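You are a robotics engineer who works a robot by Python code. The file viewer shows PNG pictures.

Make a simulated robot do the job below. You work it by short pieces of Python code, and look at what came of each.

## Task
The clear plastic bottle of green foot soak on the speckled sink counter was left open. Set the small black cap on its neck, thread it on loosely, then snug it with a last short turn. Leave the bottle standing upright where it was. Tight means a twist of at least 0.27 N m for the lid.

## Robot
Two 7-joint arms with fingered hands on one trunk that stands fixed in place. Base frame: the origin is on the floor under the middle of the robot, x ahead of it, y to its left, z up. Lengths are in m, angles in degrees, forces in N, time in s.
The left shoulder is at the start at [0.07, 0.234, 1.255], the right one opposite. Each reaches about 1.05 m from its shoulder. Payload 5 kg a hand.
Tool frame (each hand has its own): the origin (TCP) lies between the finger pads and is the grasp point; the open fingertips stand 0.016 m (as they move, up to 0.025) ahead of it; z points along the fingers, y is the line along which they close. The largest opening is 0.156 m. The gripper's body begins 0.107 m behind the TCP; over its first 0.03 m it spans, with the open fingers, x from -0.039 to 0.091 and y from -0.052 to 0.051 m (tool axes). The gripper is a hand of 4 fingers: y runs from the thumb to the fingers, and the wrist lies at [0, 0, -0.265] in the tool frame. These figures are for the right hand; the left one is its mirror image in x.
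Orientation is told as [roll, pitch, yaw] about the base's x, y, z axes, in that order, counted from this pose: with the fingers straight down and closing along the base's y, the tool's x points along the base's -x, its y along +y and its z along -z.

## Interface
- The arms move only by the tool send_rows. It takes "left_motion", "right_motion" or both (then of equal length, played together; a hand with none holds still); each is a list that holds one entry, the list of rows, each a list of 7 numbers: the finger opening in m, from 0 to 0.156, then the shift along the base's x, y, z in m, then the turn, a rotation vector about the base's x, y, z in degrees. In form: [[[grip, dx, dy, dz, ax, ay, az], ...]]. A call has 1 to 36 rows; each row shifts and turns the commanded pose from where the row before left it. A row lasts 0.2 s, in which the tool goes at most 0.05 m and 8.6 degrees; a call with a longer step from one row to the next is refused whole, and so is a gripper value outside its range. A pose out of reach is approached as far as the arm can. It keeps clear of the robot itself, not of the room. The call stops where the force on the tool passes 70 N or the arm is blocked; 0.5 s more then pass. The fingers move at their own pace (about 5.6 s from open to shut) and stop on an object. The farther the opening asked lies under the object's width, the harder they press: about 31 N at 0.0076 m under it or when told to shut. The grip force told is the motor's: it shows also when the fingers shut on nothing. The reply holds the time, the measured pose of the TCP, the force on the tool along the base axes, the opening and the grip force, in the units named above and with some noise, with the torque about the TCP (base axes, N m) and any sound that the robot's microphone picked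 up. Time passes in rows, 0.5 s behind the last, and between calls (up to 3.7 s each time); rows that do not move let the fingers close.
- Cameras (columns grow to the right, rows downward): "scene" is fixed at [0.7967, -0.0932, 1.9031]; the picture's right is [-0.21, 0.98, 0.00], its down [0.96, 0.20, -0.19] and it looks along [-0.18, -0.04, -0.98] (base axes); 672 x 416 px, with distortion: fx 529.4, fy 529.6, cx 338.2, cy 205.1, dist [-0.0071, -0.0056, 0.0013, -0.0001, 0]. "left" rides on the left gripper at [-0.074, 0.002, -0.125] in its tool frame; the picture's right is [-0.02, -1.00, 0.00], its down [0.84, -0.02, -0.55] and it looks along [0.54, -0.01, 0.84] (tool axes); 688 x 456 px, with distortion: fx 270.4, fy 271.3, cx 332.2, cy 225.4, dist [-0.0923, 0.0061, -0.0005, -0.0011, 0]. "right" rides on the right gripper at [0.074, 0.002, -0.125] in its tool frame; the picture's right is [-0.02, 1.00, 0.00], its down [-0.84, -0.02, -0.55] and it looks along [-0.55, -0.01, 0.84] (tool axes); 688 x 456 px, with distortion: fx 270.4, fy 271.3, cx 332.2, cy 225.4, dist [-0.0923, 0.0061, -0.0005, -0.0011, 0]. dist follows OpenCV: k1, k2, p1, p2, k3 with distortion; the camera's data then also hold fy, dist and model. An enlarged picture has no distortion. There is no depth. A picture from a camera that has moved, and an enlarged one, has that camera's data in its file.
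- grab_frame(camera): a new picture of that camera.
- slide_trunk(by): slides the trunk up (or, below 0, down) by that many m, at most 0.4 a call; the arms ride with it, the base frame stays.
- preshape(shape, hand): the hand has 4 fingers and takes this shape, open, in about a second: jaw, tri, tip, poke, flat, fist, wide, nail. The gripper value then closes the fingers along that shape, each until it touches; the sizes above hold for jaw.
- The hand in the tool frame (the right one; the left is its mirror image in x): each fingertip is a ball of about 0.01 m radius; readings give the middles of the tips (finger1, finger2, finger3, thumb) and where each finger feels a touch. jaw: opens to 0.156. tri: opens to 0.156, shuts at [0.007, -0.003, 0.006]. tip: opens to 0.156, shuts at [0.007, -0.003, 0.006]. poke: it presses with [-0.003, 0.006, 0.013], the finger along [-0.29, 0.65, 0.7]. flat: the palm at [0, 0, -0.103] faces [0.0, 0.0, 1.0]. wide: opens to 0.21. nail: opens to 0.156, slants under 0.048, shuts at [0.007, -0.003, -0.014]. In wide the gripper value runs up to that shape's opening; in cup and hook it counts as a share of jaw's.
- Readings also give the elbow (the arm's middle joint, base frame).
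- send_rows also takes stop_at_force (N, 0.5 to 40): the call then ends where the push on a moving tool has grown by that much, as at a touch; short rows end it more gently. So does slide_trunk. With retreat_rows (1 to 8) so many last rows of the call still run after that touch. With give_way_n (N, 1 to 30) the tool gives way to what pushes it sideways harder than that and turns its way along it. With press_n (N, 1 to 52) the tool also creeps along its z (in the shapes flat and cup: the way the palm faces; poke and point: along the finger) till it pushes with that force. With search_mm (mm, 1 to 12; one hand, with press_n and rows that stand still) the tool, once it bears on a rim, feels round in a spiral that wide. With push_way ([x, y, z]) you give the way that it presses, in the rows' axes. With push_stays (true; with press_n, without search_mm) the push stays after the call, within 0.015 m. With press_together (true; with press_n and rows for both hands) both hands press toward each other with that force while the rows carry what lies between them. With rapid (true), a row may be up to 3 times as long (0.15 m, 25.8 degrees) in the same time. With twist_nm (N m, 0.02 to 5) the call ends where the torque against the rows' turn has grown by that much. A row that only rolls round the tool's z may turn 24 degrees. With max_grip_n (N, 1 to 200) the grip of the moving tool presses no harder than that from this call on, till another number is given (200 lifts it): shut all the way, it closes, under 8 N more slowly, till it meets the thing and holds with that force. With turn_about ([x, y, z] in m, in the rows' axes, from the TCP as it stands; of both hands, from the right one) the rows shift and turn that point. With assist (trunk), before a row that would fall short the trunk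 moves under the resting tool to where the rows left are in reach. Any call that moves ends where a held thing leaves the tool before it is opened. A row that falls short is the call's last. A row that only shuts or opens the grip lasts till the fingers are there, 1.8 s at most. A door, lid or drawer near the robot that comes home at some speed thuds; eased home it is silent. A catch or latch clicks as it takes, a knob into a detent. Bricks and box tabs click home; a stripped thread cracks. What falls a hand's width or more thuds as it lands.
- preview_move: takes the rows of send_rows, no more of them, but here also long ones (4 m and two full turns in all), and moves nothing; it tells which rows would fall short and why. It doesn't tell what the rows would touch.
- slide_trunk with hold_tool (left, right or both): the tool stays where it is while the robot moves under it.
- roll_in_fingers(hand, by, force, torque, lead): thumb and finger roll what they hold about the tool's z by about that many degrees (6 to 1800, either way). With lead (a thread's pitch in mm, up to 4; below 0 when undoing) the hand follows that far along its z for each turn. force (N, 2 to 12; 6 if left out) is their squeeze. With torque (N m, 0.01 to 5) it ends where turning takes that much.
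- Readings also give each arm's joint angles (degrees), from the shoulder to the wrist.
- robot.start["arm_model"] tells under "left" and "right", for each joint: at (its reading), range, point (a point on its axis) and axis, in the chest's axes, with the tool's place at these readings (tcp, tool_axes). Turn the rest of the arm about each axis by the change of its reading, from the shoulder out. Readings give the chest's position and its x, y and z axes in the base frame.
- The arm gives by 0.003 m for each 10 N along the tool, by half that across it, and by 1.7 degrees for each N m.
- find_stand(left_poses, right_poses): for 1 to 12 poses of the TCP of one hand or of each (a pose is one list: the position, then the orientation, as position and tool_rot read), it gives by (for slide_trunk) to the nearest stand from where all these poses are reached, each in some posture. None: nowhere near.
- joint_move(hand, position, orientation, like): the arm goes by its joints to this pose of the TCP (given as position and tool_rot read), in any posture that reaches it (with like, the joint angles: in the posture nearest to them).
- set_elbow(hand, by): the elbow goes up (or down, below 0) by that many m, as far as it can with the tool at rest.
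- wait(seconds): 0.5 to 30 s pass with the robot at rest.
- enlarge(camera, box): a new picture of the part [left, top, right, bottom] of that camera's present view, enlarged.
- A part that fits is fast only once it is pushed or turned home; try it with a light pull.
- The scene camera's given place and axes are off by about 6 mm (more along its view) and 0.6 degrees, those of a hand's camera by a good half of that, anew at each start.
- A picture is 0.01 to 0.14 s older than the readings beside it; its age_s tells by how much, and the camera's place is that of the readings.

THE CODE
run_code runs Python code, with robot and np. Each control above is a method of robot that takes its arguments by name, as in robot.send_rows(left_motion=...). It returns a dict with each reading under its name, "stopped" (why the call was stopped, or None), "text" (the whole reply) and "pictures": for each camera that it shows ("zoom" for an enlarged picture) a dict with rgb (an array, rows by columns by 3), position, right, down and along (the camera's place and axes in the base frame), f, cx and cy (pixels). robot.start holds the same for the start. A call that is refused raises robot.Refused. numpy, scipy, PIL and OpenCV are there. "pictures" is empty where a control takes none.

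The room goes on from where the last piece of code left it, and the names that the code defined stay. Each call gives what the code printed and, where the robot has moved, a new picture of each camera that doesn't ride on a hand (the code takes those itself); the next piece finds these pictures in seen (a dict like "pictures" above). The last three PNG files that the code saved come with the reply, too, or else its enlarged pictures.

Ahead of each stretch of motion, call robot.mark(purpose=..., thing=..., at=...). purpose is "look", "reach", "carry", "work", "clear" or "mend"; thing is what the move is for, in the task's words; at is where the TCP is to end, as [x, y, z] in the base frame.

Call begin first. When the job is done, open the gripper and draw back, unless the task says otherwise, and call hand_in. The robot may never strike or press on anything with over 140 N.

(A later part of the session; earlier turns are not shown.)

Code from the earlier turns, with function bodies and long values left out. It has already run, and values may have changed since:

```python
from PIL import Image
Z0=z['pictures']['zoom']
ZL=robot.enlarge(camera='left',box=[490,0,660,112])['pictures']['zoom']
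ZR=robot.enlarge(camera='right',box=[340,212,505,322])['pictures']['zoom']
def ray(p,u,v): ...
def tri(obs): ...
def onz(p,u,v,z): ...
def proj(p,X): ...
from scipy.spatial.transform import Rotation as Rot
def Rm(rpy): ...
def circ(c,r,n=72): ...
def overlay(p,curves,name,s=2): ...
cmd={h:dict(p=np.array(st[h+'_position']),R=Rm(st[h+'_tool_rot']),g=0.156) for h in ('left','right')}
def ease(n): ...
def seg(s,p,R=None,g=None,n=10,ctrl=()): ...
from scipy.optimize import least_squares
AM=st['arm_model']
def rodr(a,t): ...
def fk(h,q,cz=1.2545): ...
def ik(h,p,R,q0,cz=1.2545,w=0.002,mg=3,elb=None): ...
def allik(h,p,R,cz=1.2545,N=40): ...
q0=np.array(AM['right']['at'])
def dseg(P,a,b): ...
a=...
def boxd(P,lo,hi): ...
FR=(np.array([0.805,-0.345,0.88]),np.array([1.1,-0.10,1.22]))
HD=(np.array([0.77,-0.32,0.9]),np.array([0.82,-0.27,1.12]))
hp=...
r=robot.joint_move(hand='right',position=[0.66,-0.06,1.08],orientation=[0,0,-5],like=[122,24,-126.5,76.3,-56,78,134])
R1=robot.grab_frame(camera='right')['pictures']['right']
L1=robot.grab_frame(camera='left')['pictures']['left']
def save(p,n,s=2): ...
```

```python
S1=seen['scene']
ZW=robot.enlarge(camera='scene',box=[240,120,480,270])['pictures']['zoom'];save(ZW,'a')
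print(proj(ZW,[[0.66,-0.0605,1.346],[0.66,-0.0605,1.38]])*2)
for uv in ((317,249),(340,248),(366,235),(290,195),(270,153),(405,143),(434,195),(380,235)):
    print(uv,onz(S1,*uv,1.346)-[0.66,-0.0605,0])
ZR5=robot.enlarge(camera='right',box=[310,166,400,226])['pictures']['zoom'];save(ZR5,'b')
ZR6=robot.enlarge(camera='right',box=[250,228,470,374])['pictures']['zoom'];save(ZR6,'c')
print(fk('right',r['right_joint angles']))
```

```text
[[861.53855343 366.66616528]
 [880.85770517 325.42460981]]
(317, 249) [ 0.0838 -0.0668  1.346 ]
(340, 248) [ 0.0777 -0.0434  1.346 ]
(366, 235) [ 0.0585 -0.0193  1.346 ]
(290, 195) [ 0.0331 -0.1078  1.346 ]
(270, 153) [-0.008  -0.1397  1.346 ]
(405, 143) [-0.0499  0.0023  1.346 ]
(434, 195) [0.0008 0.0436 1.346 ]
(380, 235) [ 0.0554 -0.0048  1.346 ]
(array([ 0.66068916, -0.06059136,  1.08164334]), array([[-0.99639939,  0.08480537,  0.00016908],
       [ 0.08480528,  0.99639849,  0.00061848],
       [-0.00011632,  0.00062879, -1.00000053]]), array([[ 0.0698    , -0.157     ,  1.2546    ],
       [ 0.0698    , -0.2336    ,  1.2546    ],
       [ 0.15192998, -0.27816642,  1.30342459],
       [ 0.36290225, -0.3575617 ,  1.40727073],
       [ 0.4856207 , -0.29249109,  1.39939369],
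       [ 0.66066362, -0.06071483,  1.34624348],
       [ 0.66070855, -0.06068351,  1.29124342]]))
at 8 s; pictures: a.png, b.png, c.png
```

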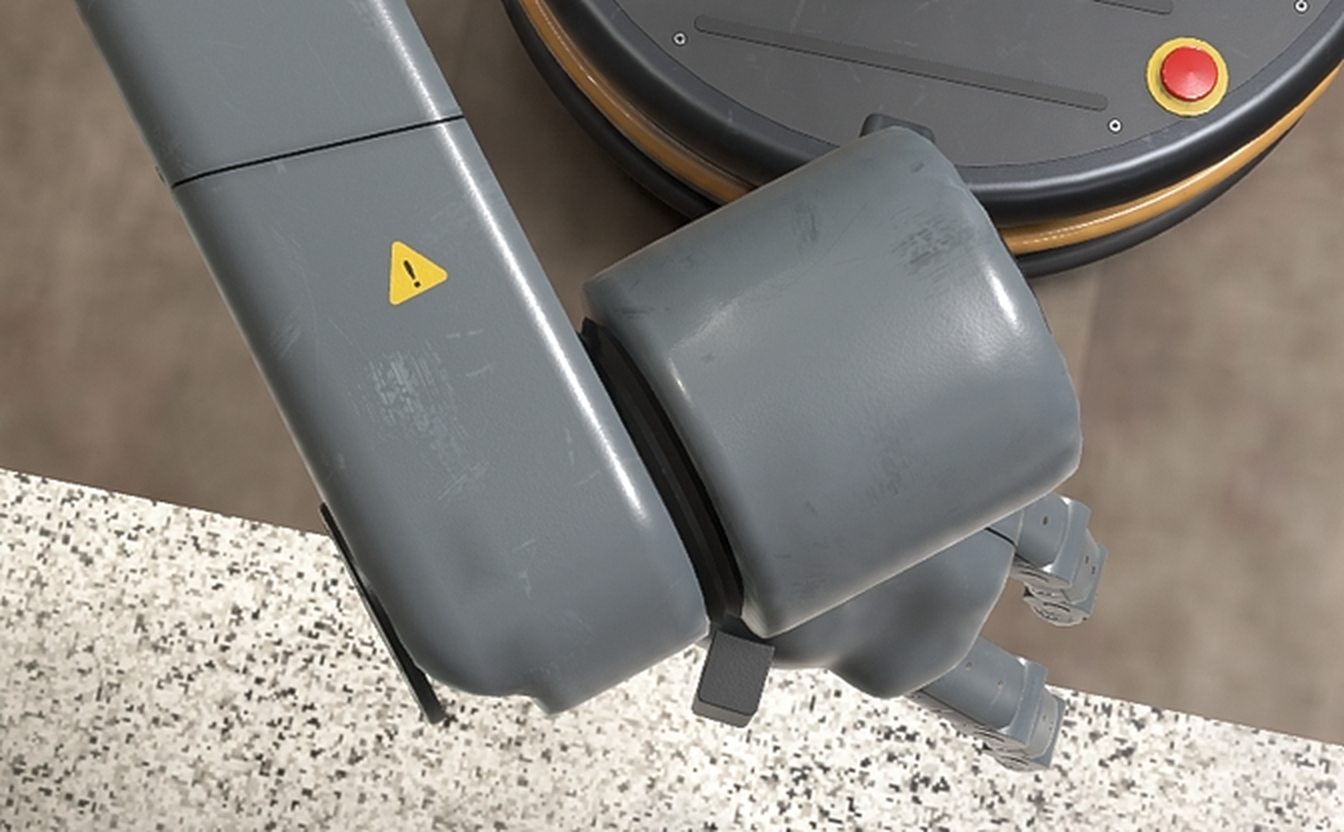

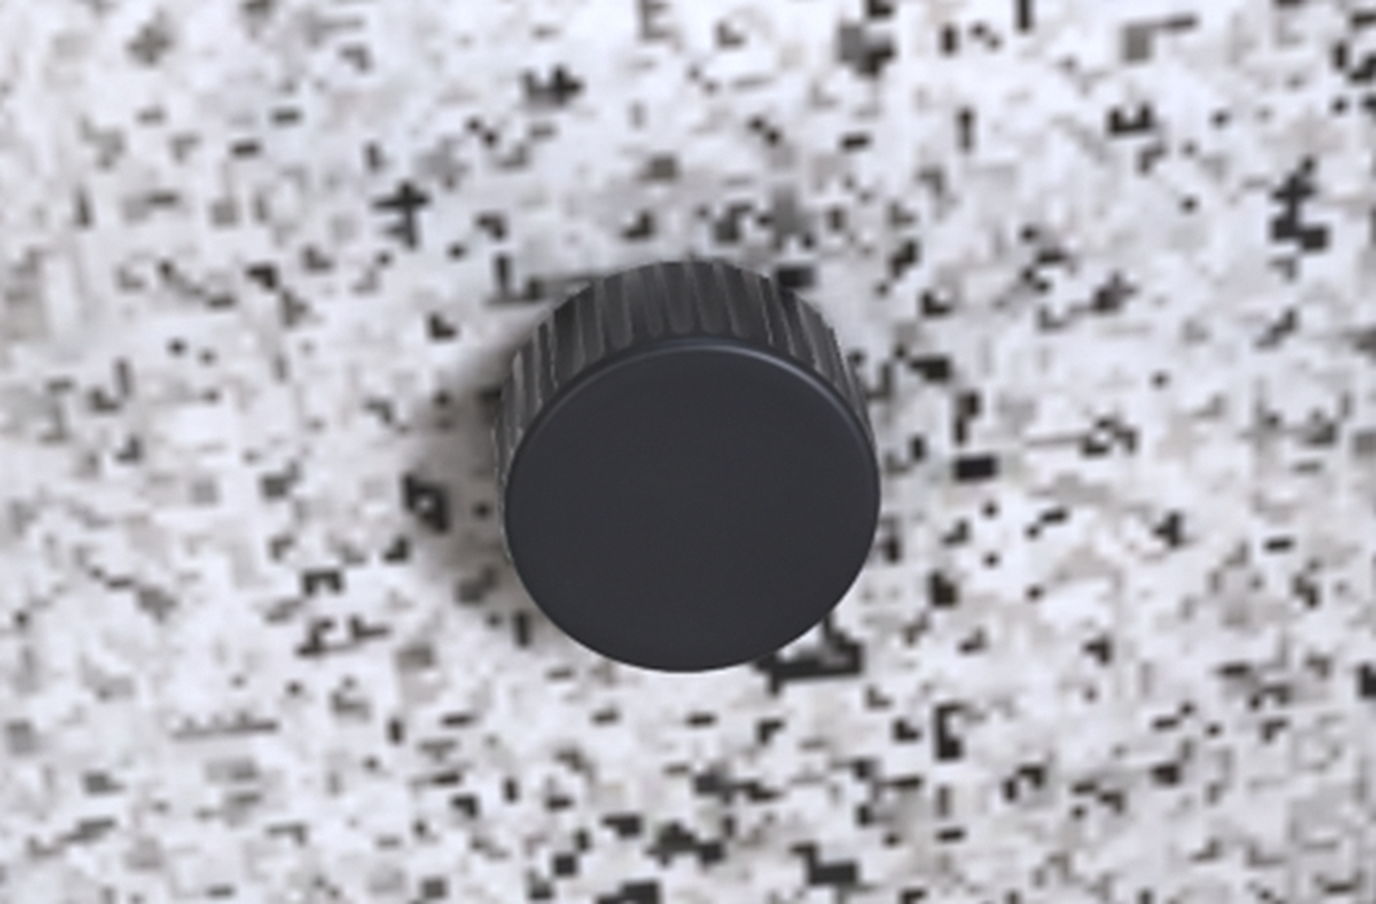

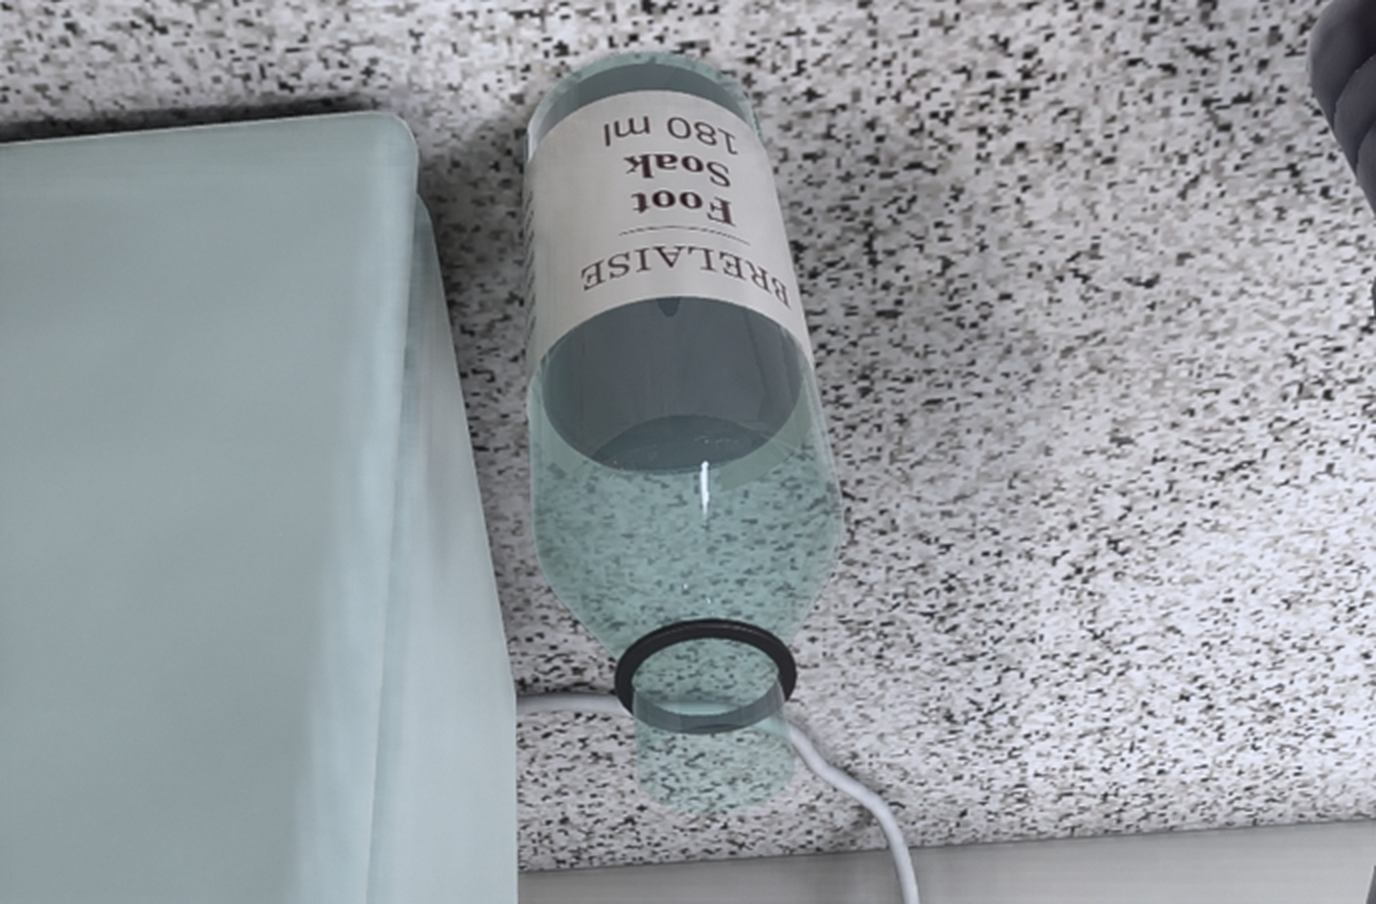

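```python
print('cap',tri([(ZR,318,81),(ZR5,692/2,504/2)]),tri([(Z0,367,80),(ZL,98,387),(ZR5,692/2,504/2)]),onz(ZR5,346,252,0.899))
print('ring',tri([(ZR,354,395),(ZR6,706/2,676/2)]),tri([(Z0,330,290),(ZL,455,134),(ZR6,353,338)]),onz(ZR6,353,338,1.036))
def frames(h,q,cz=1.2545):
    m=AM[h];R=np.eye(3);t=np.array([0,0,cz]);ax=[];pt=[]
    for i in range(7):
        a=np.array(m['axis'][i]);a=a/np.linalg.norm(a);p=np.array(m['point'][i])
        ax.append(R@a);pt.append(R@p+t)
        Ri=rodr(a,np.radians(q[i]-m['at'][i]));t=R@(p-Ri@p)+t;R=R@Ri
    return np.array(pt),np.array(ax)
def plate(h,q,sg=-1):
    pt,ax=frames(h,q);u=ax[4];v=np.cross(ax[5],u);t=np.linspace(0,6.28,24)
    return np.concatenate([pt[5]+sg*d*ax[5]+rr*(np.outer(np.cos(t),u)+np.outer(np.sin(t),v)) for d,rr in((0.102,0.036),(0.07,0.04),(0.04,0.042))])
PIN=np.array([0.007,-0.003,0.006])
FR=(np.array([0.807,-0.345,0.88]),np.array([1.1,-0.10,1.22]))
for yaw in (-5,-15):
  for lean in (0,6,8,10):
    R=Rm([0,-lean,yaw]);p=np.array([0.747,-0.044,0.896])-R@PIN
    for ez in (1.24,1.31):
        q,e,el=ik('right',p,R,r['right_joint angles'],elb=ez,w=0.0002)
        print(yaw,lean,q,e,el,'clear',boxd(plate('right',q),*FR).min().round(3))
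for yaw,pit in ((-52,-80),(-55,-80),(-55,-78),(-58,-78)):
  RL=Rm([0,pit,yaw]);G=np.array([0.844,-0.049,0.97])-0.006*RL[:,2]
  r1,s1=seg(cmd['left'],[0.765,0.13,1.0],RL,0.08,19)
  r2,s2=seg(s1,G,n=7); r3,s3=seg(s2,[0.72,0,0.97],n=6)
  print(yaw,pit,robot.preview_move(left_motion=[r1+r2+r3])['text'][:200])
  q,e,el=ik('left',G,RL,[45,25,-50,65,-80,30,-150]);print(q,e,el,plate('left',q,1)[:,2].min(),plate('left',q,-1)[:,2].min())
```

```text
cap (array([ 0.75  , -0.0398,  0.8935]), [0.0015, 0.0015]) (array([ 0.749 , -0.0437,  0.901 ]), [0.0021, 0.0012, 0.0032]) [ 0.7487 -0.0406  0.899 ]
ring (array([ 0.8387, -0.0467,  1.0381]), [0.002, 0.002]) (array([ 0.8445, -0.0485,  1.0379]), [0.0016, 0.0014, 0.0027]) [ 0.8453 -0.0459  1.036 ]
-5 0 [  88.8   14.3 -103.5   46.5  -81.2   79.3  126.5] 0.0 [ 0.418 -0.289  1.24 ] clear 0.0
-5 0 [ 103.     7.6 -138.3   49.1  -46.6   67.1  121.5] 0.0 [ 0.417 -0.259  1.31 ] clear 0.0
-5 6 [  88.6   18.6 -100.6   55.5  -88.9   75.7  132.5] 0.0 [ 0.413 -0.315  1.24 ] clear 0.0
-5 6 [ 102.5   13.1 -129.3   56.7  -61.8   63.7  129.6] 0.0 [ 0.414 -0.289  1.31 ] clear 0.0
-5 8 [  88.5   19.8 -100.    58.2  -91.3   74.5  134.4] 0.0 [ 0.411 -0.323  1.24 ] clear 0.003
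-5 8 [ 102.4   14.5 -127.4   59.1  -66.    62.6  132.1] 0.0 [ 0.413 -0.297  1.31 ] clear 0.002
-5 10 [ 88.4  21.  -99.6  60.8 -93.6  73.4 136.3] 0.0 [ 0.409 -0.329  1.24 ] clear 0.009
-5 10 [ 102.4   15.8 -125.7   61.4  -69.9   61.6  134.6] 0.0 [ 0.411 -0.304  1.31 ] clear 0.01
-15 0 [  88.8   14.4 -103.4   46.5  -81.3   79.3  136.4] 0.0 [ 0.418 -0.29   1.24 ] clear 0.0
-15 0 [ 103.     7.7 -138.3   49.1  -46.6   67.1  131.4] 0.0 [ 0.417 -0.259  1.31 ] clear 0.0
-15 6 [  88.6   18.  -100.5   54.8  -89.6   76.6  142.5] 0.0 [ 0.414 -0.311  1.24 ] clear 0.0
-15 6 [ 102.5   12.4 -129.6   56.   -62.1   64.5  139.7] 0.0 [ 0.415 -0.284  1.31 ] clear 0.0
-15 8 [ 88.5  19.  -99.9  57.3 -92.1  75.7 144.5] 0.0 [ 0.412 -0.317  1.24 ] clear 0.003
-15 8 [ 102.4   13.6 -127.7   58.1  -66.4   63.7  142.4] 0.0 [ 0.414 -0.291  1.31 ] clear 0.003
-15 10 [ 88.4  19.9 -99.5  59.7 -94.6  75.  146.5] 0.0 [ 0.411 -0.323  1.24 ] clear 0.012
-15 10 [ 102.3   14.6 -126.    60.2  -70.4   63.   145. ] 0.0 [ 0.413 -0.297  1.31 ] clear 0.012
-52 -80 every row is in reach
left fingertips at the last pose, as now bent (base frame): [[0.795, 0.046, 0.991], [0.791, 0.052, 0.948], [0.652, -0.057, 0.948], [0.657, -0.063, 0.991]]
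[  36.4   19.3  -38.8   65.5  -70.5   29.1 -167.2] 0.0 [0.291 0.331 0.998] 0.9086172930659184 1.0433484140893403
-55 -80 every row is in reach
left fingertips at the last pose, as now bent (base frame): [[0.798, 0.042, 0.991], [0.794, 0.048, 0.948], [0.649, -0.053, 0.948], [0.654, -0.059, 0.991]]
[  35.7   15.8  -32.6   62.6  -74.7   36.2 -169. ] 0.0 [0.292 0.312 0.992] 0.9095302518727747 1.045244652099117
-55 -78 every row is in reach
left fingertips at the last pose, as now bent (base frame): [[0.798, 0.041, 0.99], [0.793, 0.049, 0.947], [0.649, -0.052, 0.947], [0.654, -0.06, 0.99]]
[  39.1   20.   -40.3   63.4  -70.1   33.  -166.5] 0.0 [0.302 0.334 1.009] 0.9180173549567081 1.0512199750485773
-58 -78 every row is in reach
left fingertips at the last pose, as now bent (base frame): [[0.8, 0.037, 0.991], [0.796, 0.045, 0.947], [0.646, -0.049, 0.947], [0.651, -0.056, 0.99]]
[  39.3   17.7  -36.7   60.4  -71.4   38.6 -169. ] 0.0 [0.306 0.322 1.008] 0.9189968336337189 1.0536902649741189
at 8 s; pictures: scene
```

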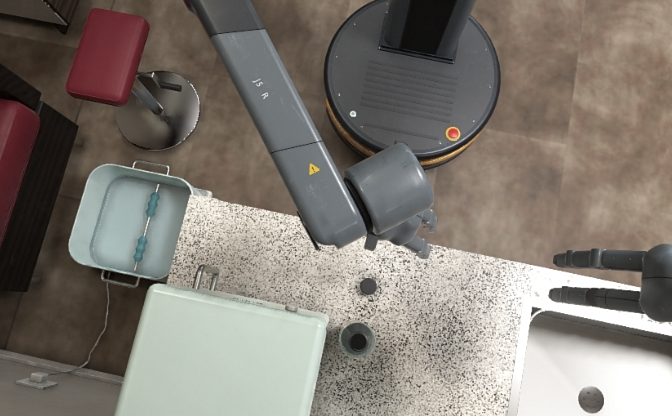

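```python
cmd['right']=dict(p=np.array([0.66,-0.06,1.08]),R=Rm([0,0,-5]),g=0.156)
RR=Rm([0,-12,-15]);RL=Rm([0,-78,-55])
def show(r,hs=('left','right')):
    for l in r['text'].split('\n'):
        if l.startswith(('trunk','chest axes')): continue
        if any(l.startswith(h+'_') for h in ('left','right') if h not in hs): continue
        print(l)
rr,sr=seg(cmd['right'],np.array([0.745,-0.043,0.945])-RR@PIN,RR,0.052,19,ctrl=[[0.72,-0.045,1.03]])
rl,sl=seg(cmd['left'],[0.77,0.16,1.015],RL,0.08,19)
pv=robot.preview_move(left_motion=[rl],right_motion=[rr]);print(pv['text'])
if 'short' not in pv['text']:
    robot.mark(purpose='reach',thing='small black cap (right hand) and bottle of foot soak (left hand)',at=[0.754,-0.042,0.903])
    r=robot.send_rows(left_motion=[rl],right_motion=[rr]);show(r)
    cmd['left'],cmd['right']=sl,sr
    r2s=r
    R2=robot.grab_frame(camera='right')['pictures']['right'];L2=robot.grab_frame(camera='left')['pictures']['left']
    save(R2,'a');save(L2,'b')
```

```text
every row is in reach
left fingertips at the last pose, as now bent (base frame): [[0.848, 0.201, 1.035], [0.843, 0.209, 0.992], [0.699, 0.108, 0.992], [0.704, 0.1, 1.035]]
right fingertips at the last pose, as now bent (base frame): [[0.754, 0.048, 0.942], [0.796, 0.037, 0.951], [0.751, -0.131, 0.951], [0.709, -0.12, 0.942]]
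time: 12.6
left_position: [0.7699, 0.1589, 1.0144]
left_tool_rot: [0.5, -78.1, -55.4]
left_contact_force: [-0.3, -0.2, -0.4]
left_torque: [-0.01, 0.01, -0.04]
left_opening: 0.0798
left_finger_force: 0.1
left_shape: jaw
left_fingertips: [[-0.022, 0.0495, 0.0069], [0.0217, 0.0489, 0.0065], [0.0215, -0.0489, 0.0054], [-0.0215, -0.0503, 0.0077]]
left_joint angles: [29.9, 49.8, -38.1, 83.0, -46.9, 37.5, -172.6]
left_elbow: [0.213, 0.4863, 1.0584]
right_position: [0.7507, -0.0415, 0.9531]
right_tool_rot: [-0.2, -11.8, -15.0]
right_contact_force: [0.1, 0.6, 0.5]
right_torque: [-0.02, 0.01, 0.03]
right_opening: 0.0527
right_finger_force: 0.1
right_shape: tip
right_fingertips: [[0.0222, 0.035, 0.0054], [-0.0227, 0.0351, 0.0064], [-0.0222, -0.0351, 0.0057], [0.0219, -0.0343, 0.0062]]
right_joint angles: [108.6, 15.4, -127.5, 64.5, -68.8, 63.9, 146.6]
right_elbow: [0.4021, -0.3003, 1.3443]
left joints allow a turn about the tool's z of: [0.0, -360.0]
right joints allow a turn about the tool's z of: [30.0, -320.0]
chest position: [0.0002, 0.0001, 1.2551]
at 13 s; pictures: scene, a.png, b.png
```

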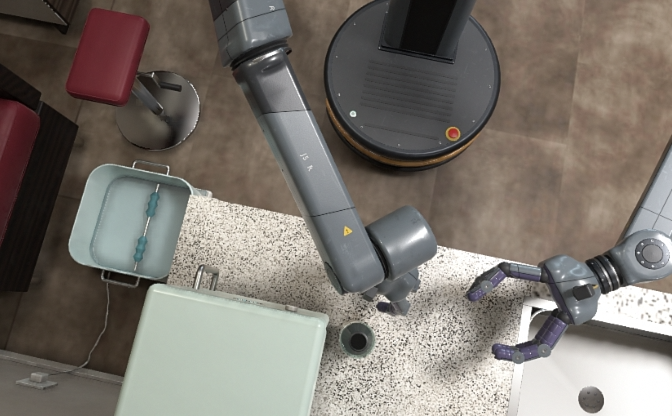

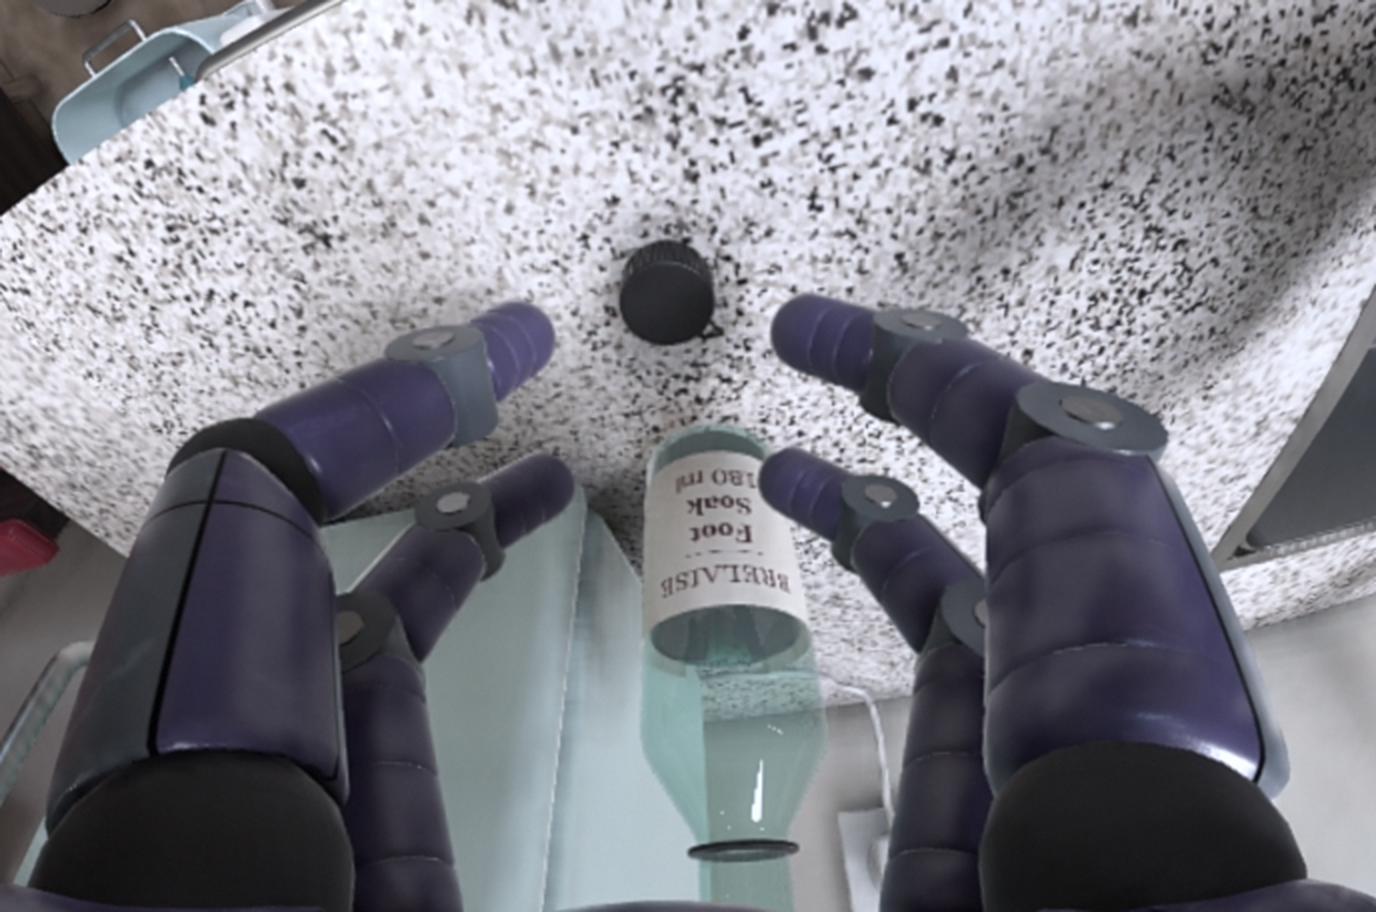

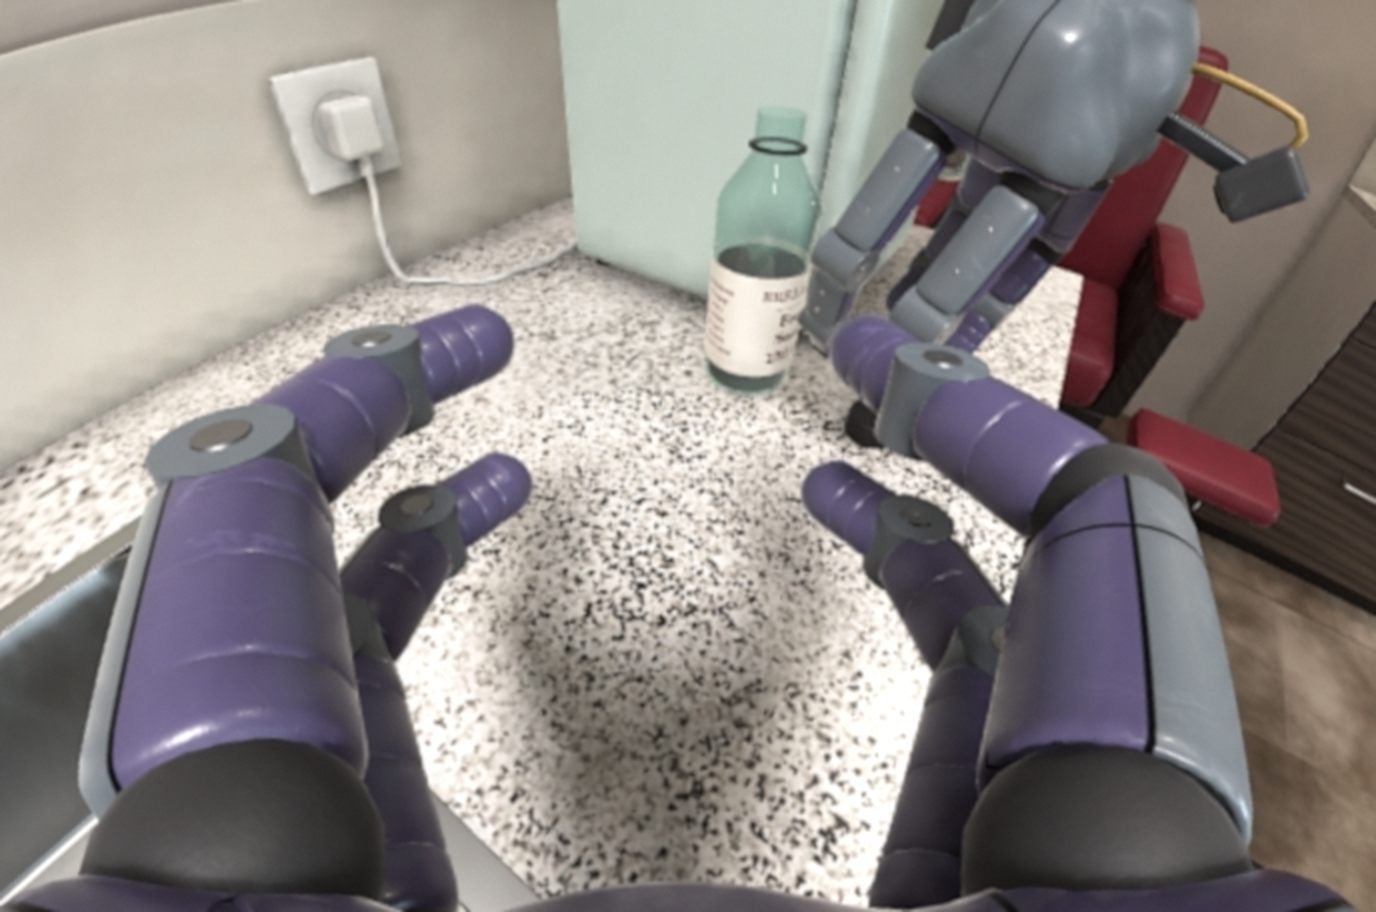

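```python
ZR7=robot.enlarge(camera='right',box=[220,110,445,260])['pictures']['zoom'];save(ZR7,'a')
ZR8=robot.enlarge(camera='right',box=[300,360,445,456])['pictures']['zoom'];save(ZR8,'b')
ZL7=robot.enlarge(camera='left',box=[200,40,540,266])['pictures']['zoom'];save(ZL7,'c')
```

```text
at 13 s; pictures: a.png, b.png, c.png
```

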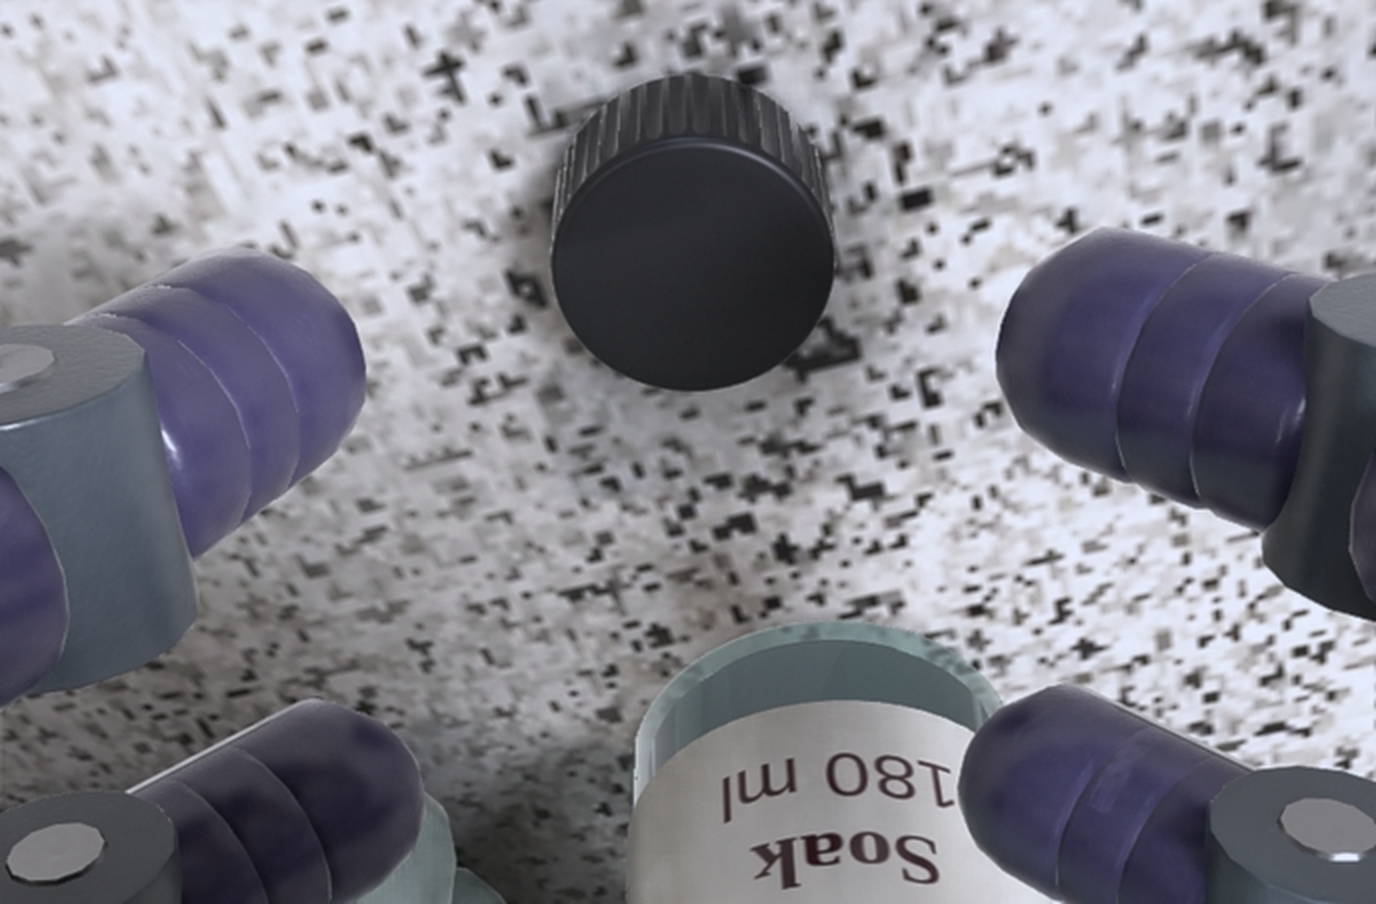

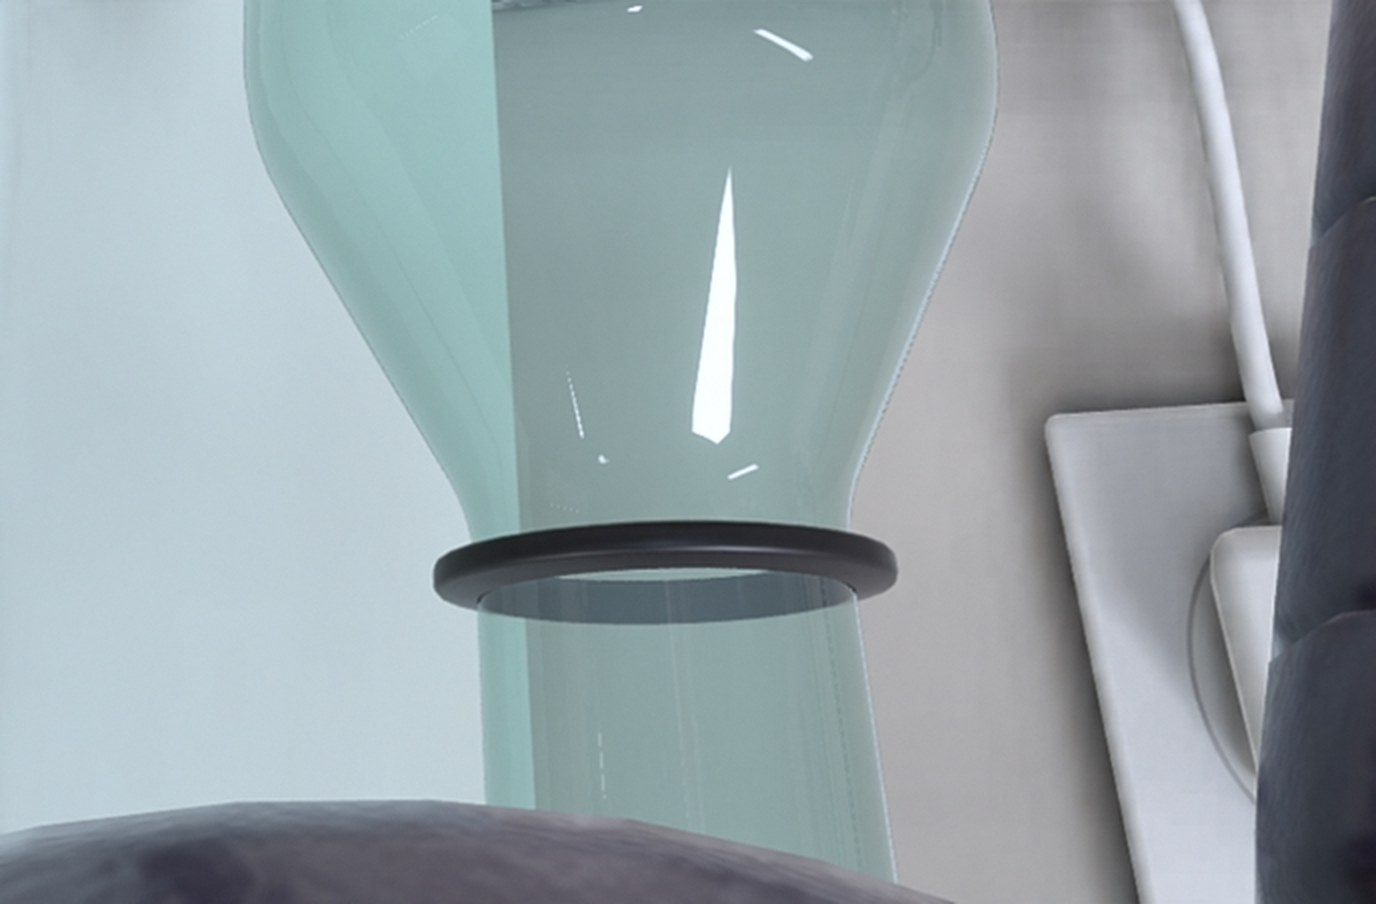

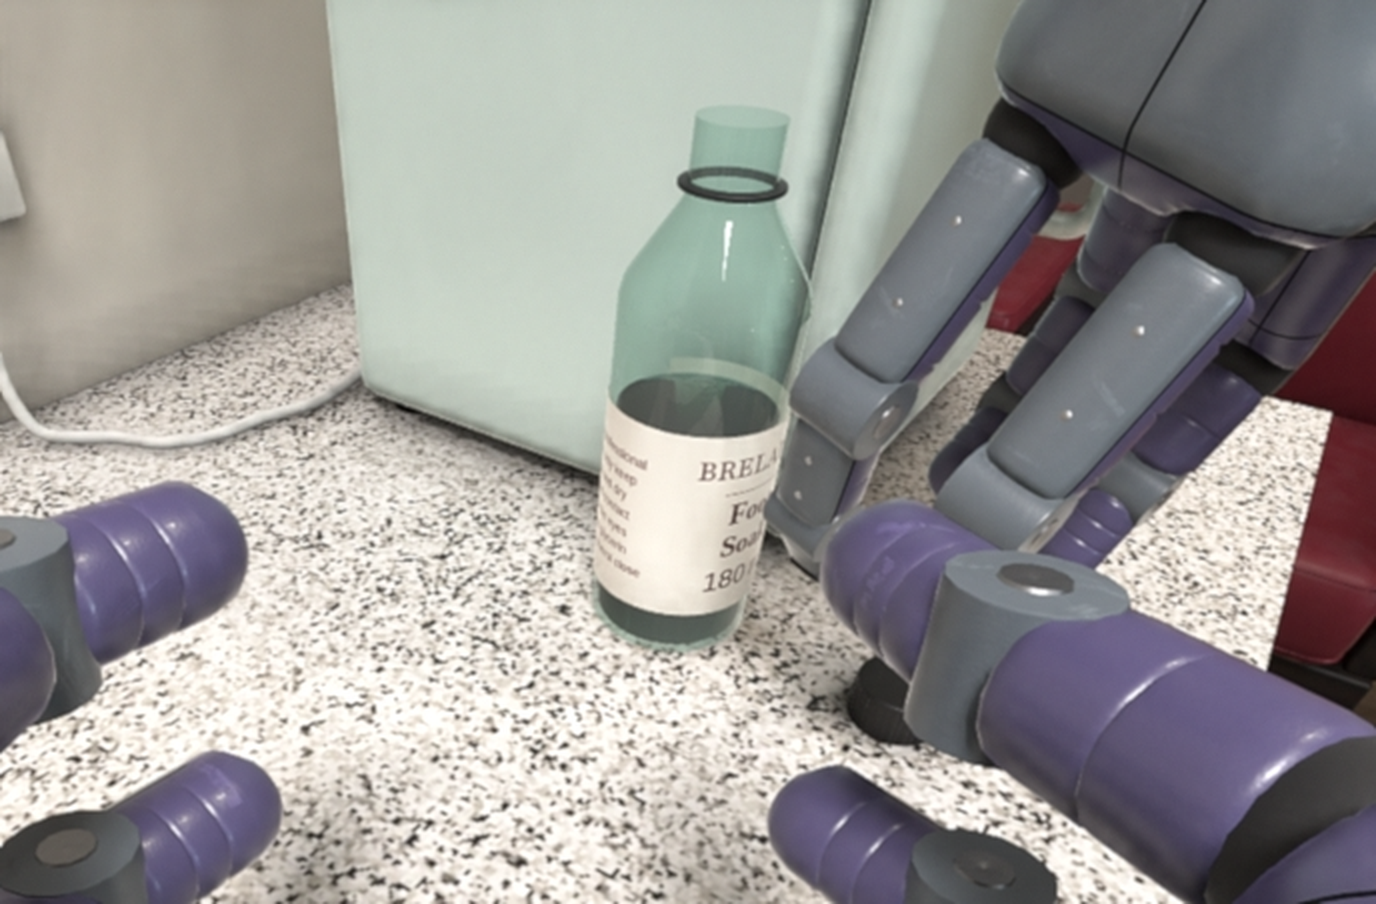

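```python
def corr(p,c):
    A=np.array([p['right'],p['down'],p['along']]).T
    q=dict(p);q['position']=p['position']+A@c[:3];A2=A@Rot.from_rotvec(c[3:]).as_matrix()
    q['right'],q['down'],q['along']=A2.T;return q
def tips(r,h): return np.array(r[h+'_position'])+np.array(r[h+'_fingertips'])@Rm(r[h+'_tool_rot']).T
print(proj(ZR7,tips(r2s,'right'))*2,proj(ZL7,tips(r2s,'left'))*2)
OBS=[('S',Z0,'cap',367,80),('L',ZL,'cap',98,387),('R',ZR,'cap',318,81),('R',ZR5,'cap',346,252),('R',ZR7,'cap',693/2,264/2),
('S',Z0,'ring',330,290),('L',ZL,'ring',454,134.5),('R',ZR,'ring',354,395),('R',ZR6,'ring',353,338),('R',ZR8,'ring',665/2,574/2),('L',ZL7,'ring',733/2,185/2),
('R',ZR5,'x1',403/2,203/2),('R',ZR7,'x1',447/2,67/2),('R',ZR5,'x2',975/2,467/2),('R',ZR7,'x2',915/2,199/2),('R',ZR5,'x3',795/2,277/2),('R',ZR7,'x3',752/2,75/2)]
TR=tips(r2s,'right');TL=tips(r2s,'left')
FIX=[('R',ZR7,TR[0],1116/2,348/2),('R',ZR7,TR[1],1056/2,782/2),('R',ZR7,TR[2],326/2,797/2),('R',ZR7,TR[3],247/2,368/2),
     ('L',ZL7,TL[0],172/2,556/2),('L',ZL7,TL[1],222/2,810/2),('L',ZL7,TL[2],828/2,825/2),('L',ZL7,TL[3],894/2,574/2)]
def bundle():
    names=sorted({o[2] for o in OBS});X0=np.concatenate([tri([(o[1],o[3],o[4]) for o in OBS if o[2]==n])[0] for n in names])
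    sig={'S':[.006]*3+[.0105]*3,'L':[.003]*3+[.006]*3,'R':[.003]*3+[.006]*3}
    def un(x): return {k:x[6*i:6*i+6] for i,k in enumerate('SLR')},{n:x[18+3*i:21+3*i] for i,n in enumerate(names)}
    def f(x):
        C,P=un(x);e=[C[k]/sig[k] for k in 'SLR']
        for k,p,n,u,v in OBS:
            o,d=ray(corr(p,C[k]),u,v);e.append(np.cross(P[n]-o,d)/0.0005)
        for k,p,X,u,v in FIX:
            o,d=ray(corr(p,C[k]),u,v);e.append(np.cross(X-o,d)/0.001)
        return np.concatenate(e)
    s=least_squares(f,np.concatenate([np.zeros(18),X0]),x_scale=0.001);print('res',np.linalg.norm(s.fun[18:].reshape(-1,3),axis=1).round(1))
    return un(s.x)
C,P=bundle()
for k in C: print(k,C[k][:3].round(4),np.degrees(C[k][3:]).round(2))
for n in P: print(n,P[n].round(4))
k=P['cap'];c=P['ring']
overlay(corr(ZR7,C['R']),[circ(k,.0157),circ(k-[0,0,.015],.016),circ([c[0],c[1],k[2]-0.015],.029)],'a.png')
overlay(corr(ZL7,C['L']),[circ(k,.0157),circ(k-[0,0,.015],.016)]+[circ([c[0],c[1],z],r) for z,r in ((k[2]-0.015,.029),(1.005,.029),(c[2],.016),(c[2]+.016,.013))],'b.png')
```

```text
[[1083.07146301  378.40924289]
 [1031.96803552  789.70796105]
 [ 347.42790501  803.21320585]
 [ 287.68376652  395.93566692]] [[182.50477443 542.94858644]
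 [227.94814471 791.30581316]
 [807.52782126 805.31535169]
 [867.61537632 559.96796144]]
res [0.8 0.4 2.1 3.3 1.3 0.9 0.5 1.5 2.1 0.8 0.7 1.7 1.7 1.6 1.6 1.7 1.7 1.  0.3 1.5 0.2 0.9 0.6 0.3 0.3]
S [-0.0042 -0.0029  0.0035] [-0.22  0.71  0.87]
L [-0.0006 -0.0024  0.0059] [ 0.14 -0.28 -0.21]
R [-0.001   0.0012  0.0109] [0.26 0.49 0.98]
cap [ 0.7499 -0.0392  0.8959]
ring [ 0.8446 -0.0473  1.0303]
x1 [ 0.7279 -0.0601  0.8802]
x2 [ 0.7602 -0.0134  0.8772]
x3 [ 0.7379 -0.0281  0.8821]
at 13 s; pictures: a.png, b.png
```

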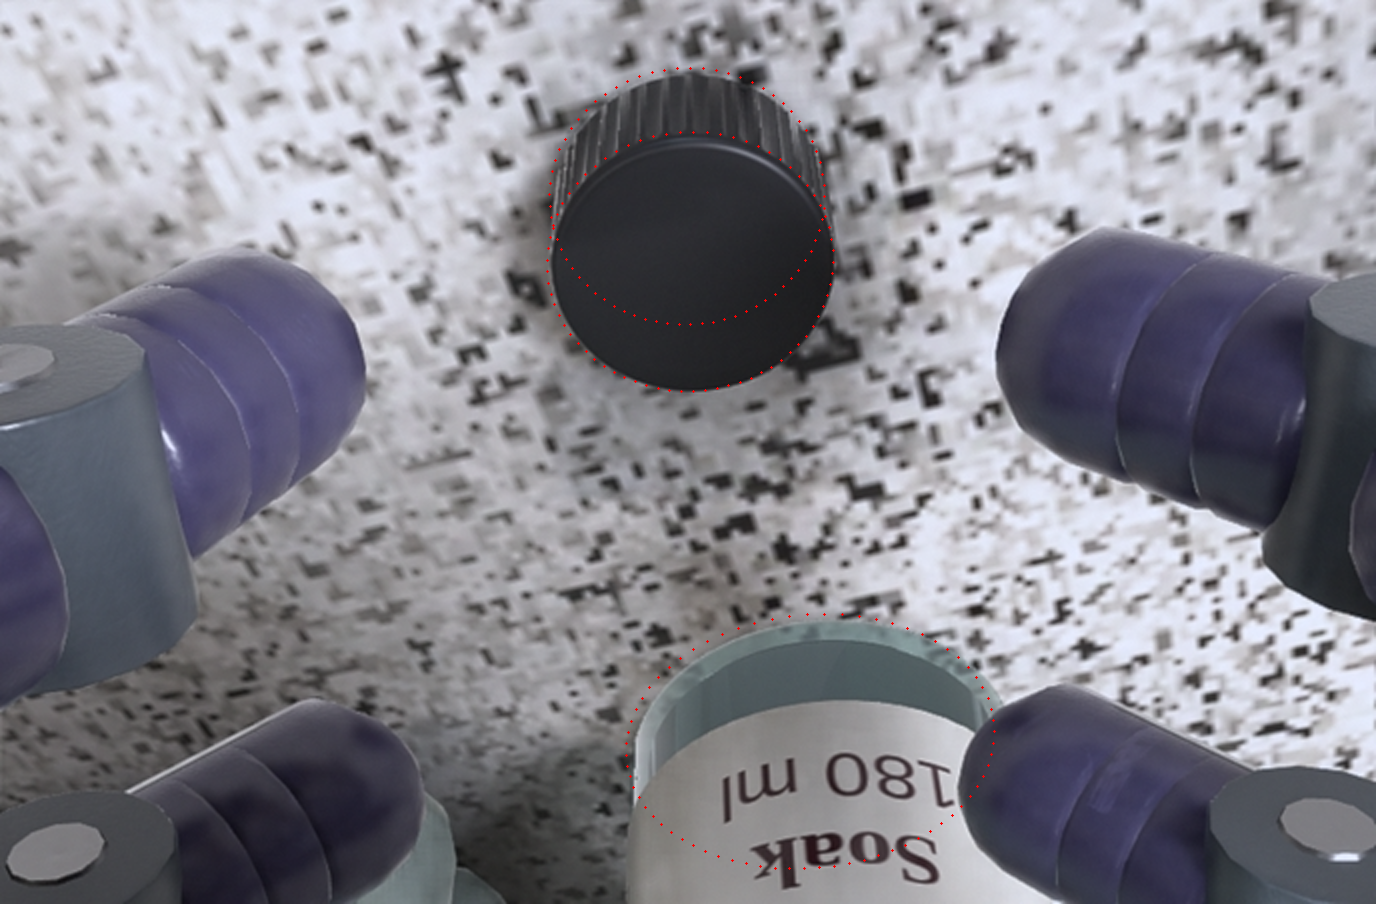

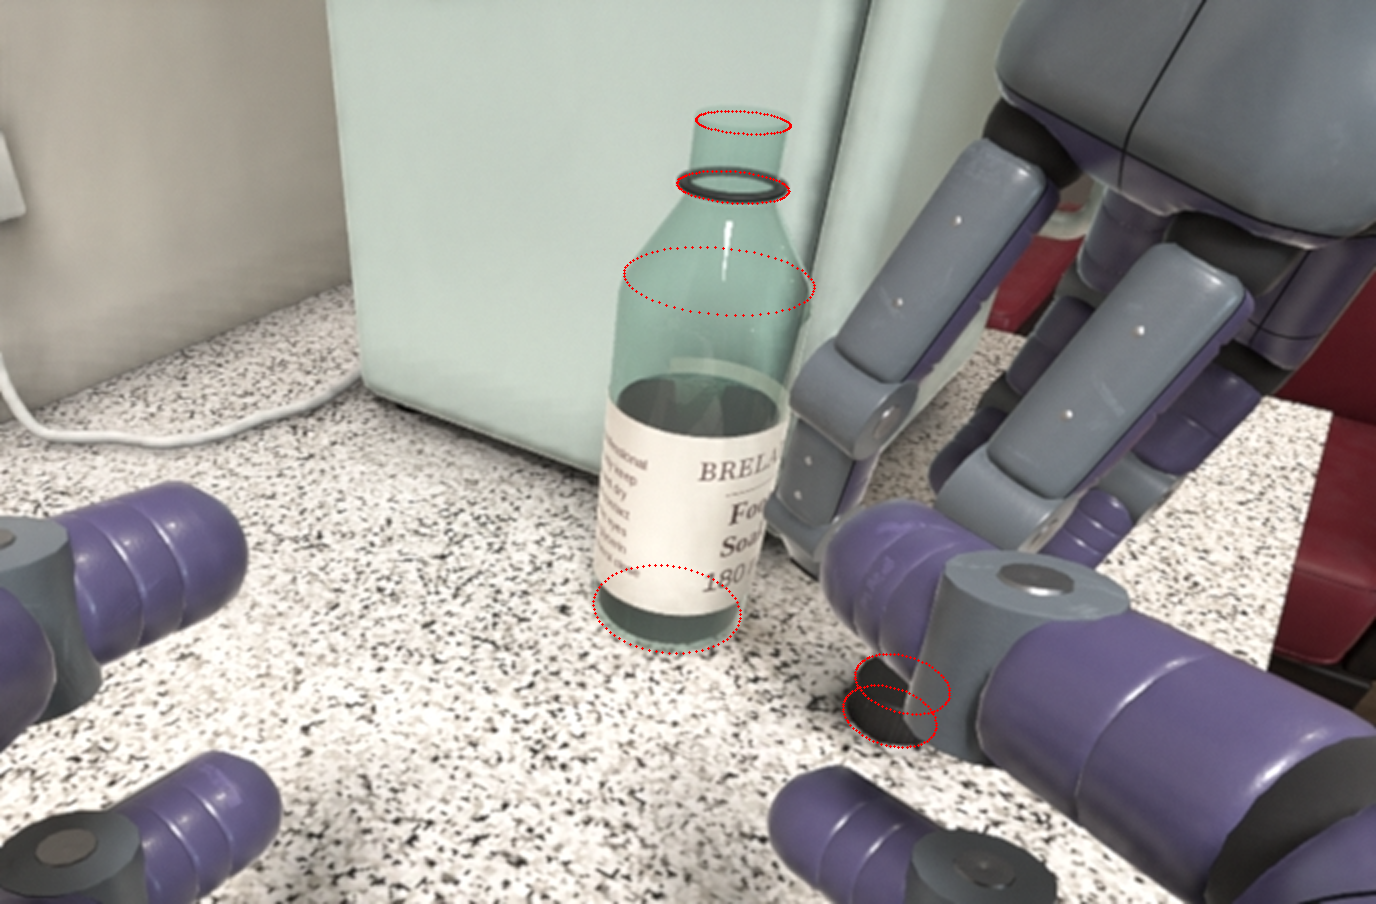

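```python
PIN=np.array([0.022,0.0,0.006]);RR=Rm([0,-14,-15])
tgt=np.array([0.750,-0.040,0.899])-RR@PIN
rr,sr=seg(cmd['right'],tgt,RR,0.043,5,ctrl=[tgt+[-0.002,0,0.025]])
robot.mark(purpose='reach',thing='small black cap',at=(tgt-[0,0,0.005]).round(4).tolist())
r=robot.send_rows(right_motion=[rr],stop_at_force=5);show(r,['right']);print(r['stopped'])
cmd['right']=sr;r3s=r
ZR9=robot.enlarge(camera='right',box=[220,90,445,240])['pictures']['zoom'];save(ZR9,'a')
ZS2=robot.enlarge(camera='scene',box=[270,260,430,360])['pictures']['zoom'];save(ZS2,'b',1)
ZL8=robot.enlarge(camera='left',box=[340,130,540,263])['pictures']['zoom'];save(ZL8,'c')
```

```text
time: 15.1
right_position: [0.7697, -0.0439, 0.909]
right_tool_rot: [-0.1, -14.0, -15.0]
right_contact_force: [0.0, -0.2, -0.2]
right_torque: [0.02, 0.03, -0.02]
right_opening: 0.0426
right_finger_force: 0.2
right_shape: tip
right_fingertips: [[0.0218, 0.0307, 0.0058], [-0.0215, 0.0309, 0.006], [-0.0226, -0.0307, 0.0066], [0.0223, -0.0303, 0.0066]]
right_joint angles: [103.6, 13.8, -127.3, 60.5, -72.6, 60.7, 146.9]
right_elbow: [0.4134, -0.2915, 1.3173]
right joints allow a turn about the tool's z of: [30.0, -320.0]
chest position: [0.0005, 0.0002, 1.2554]
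None
at 15 s; pictures: scene, a.png, b.png, c.png
```

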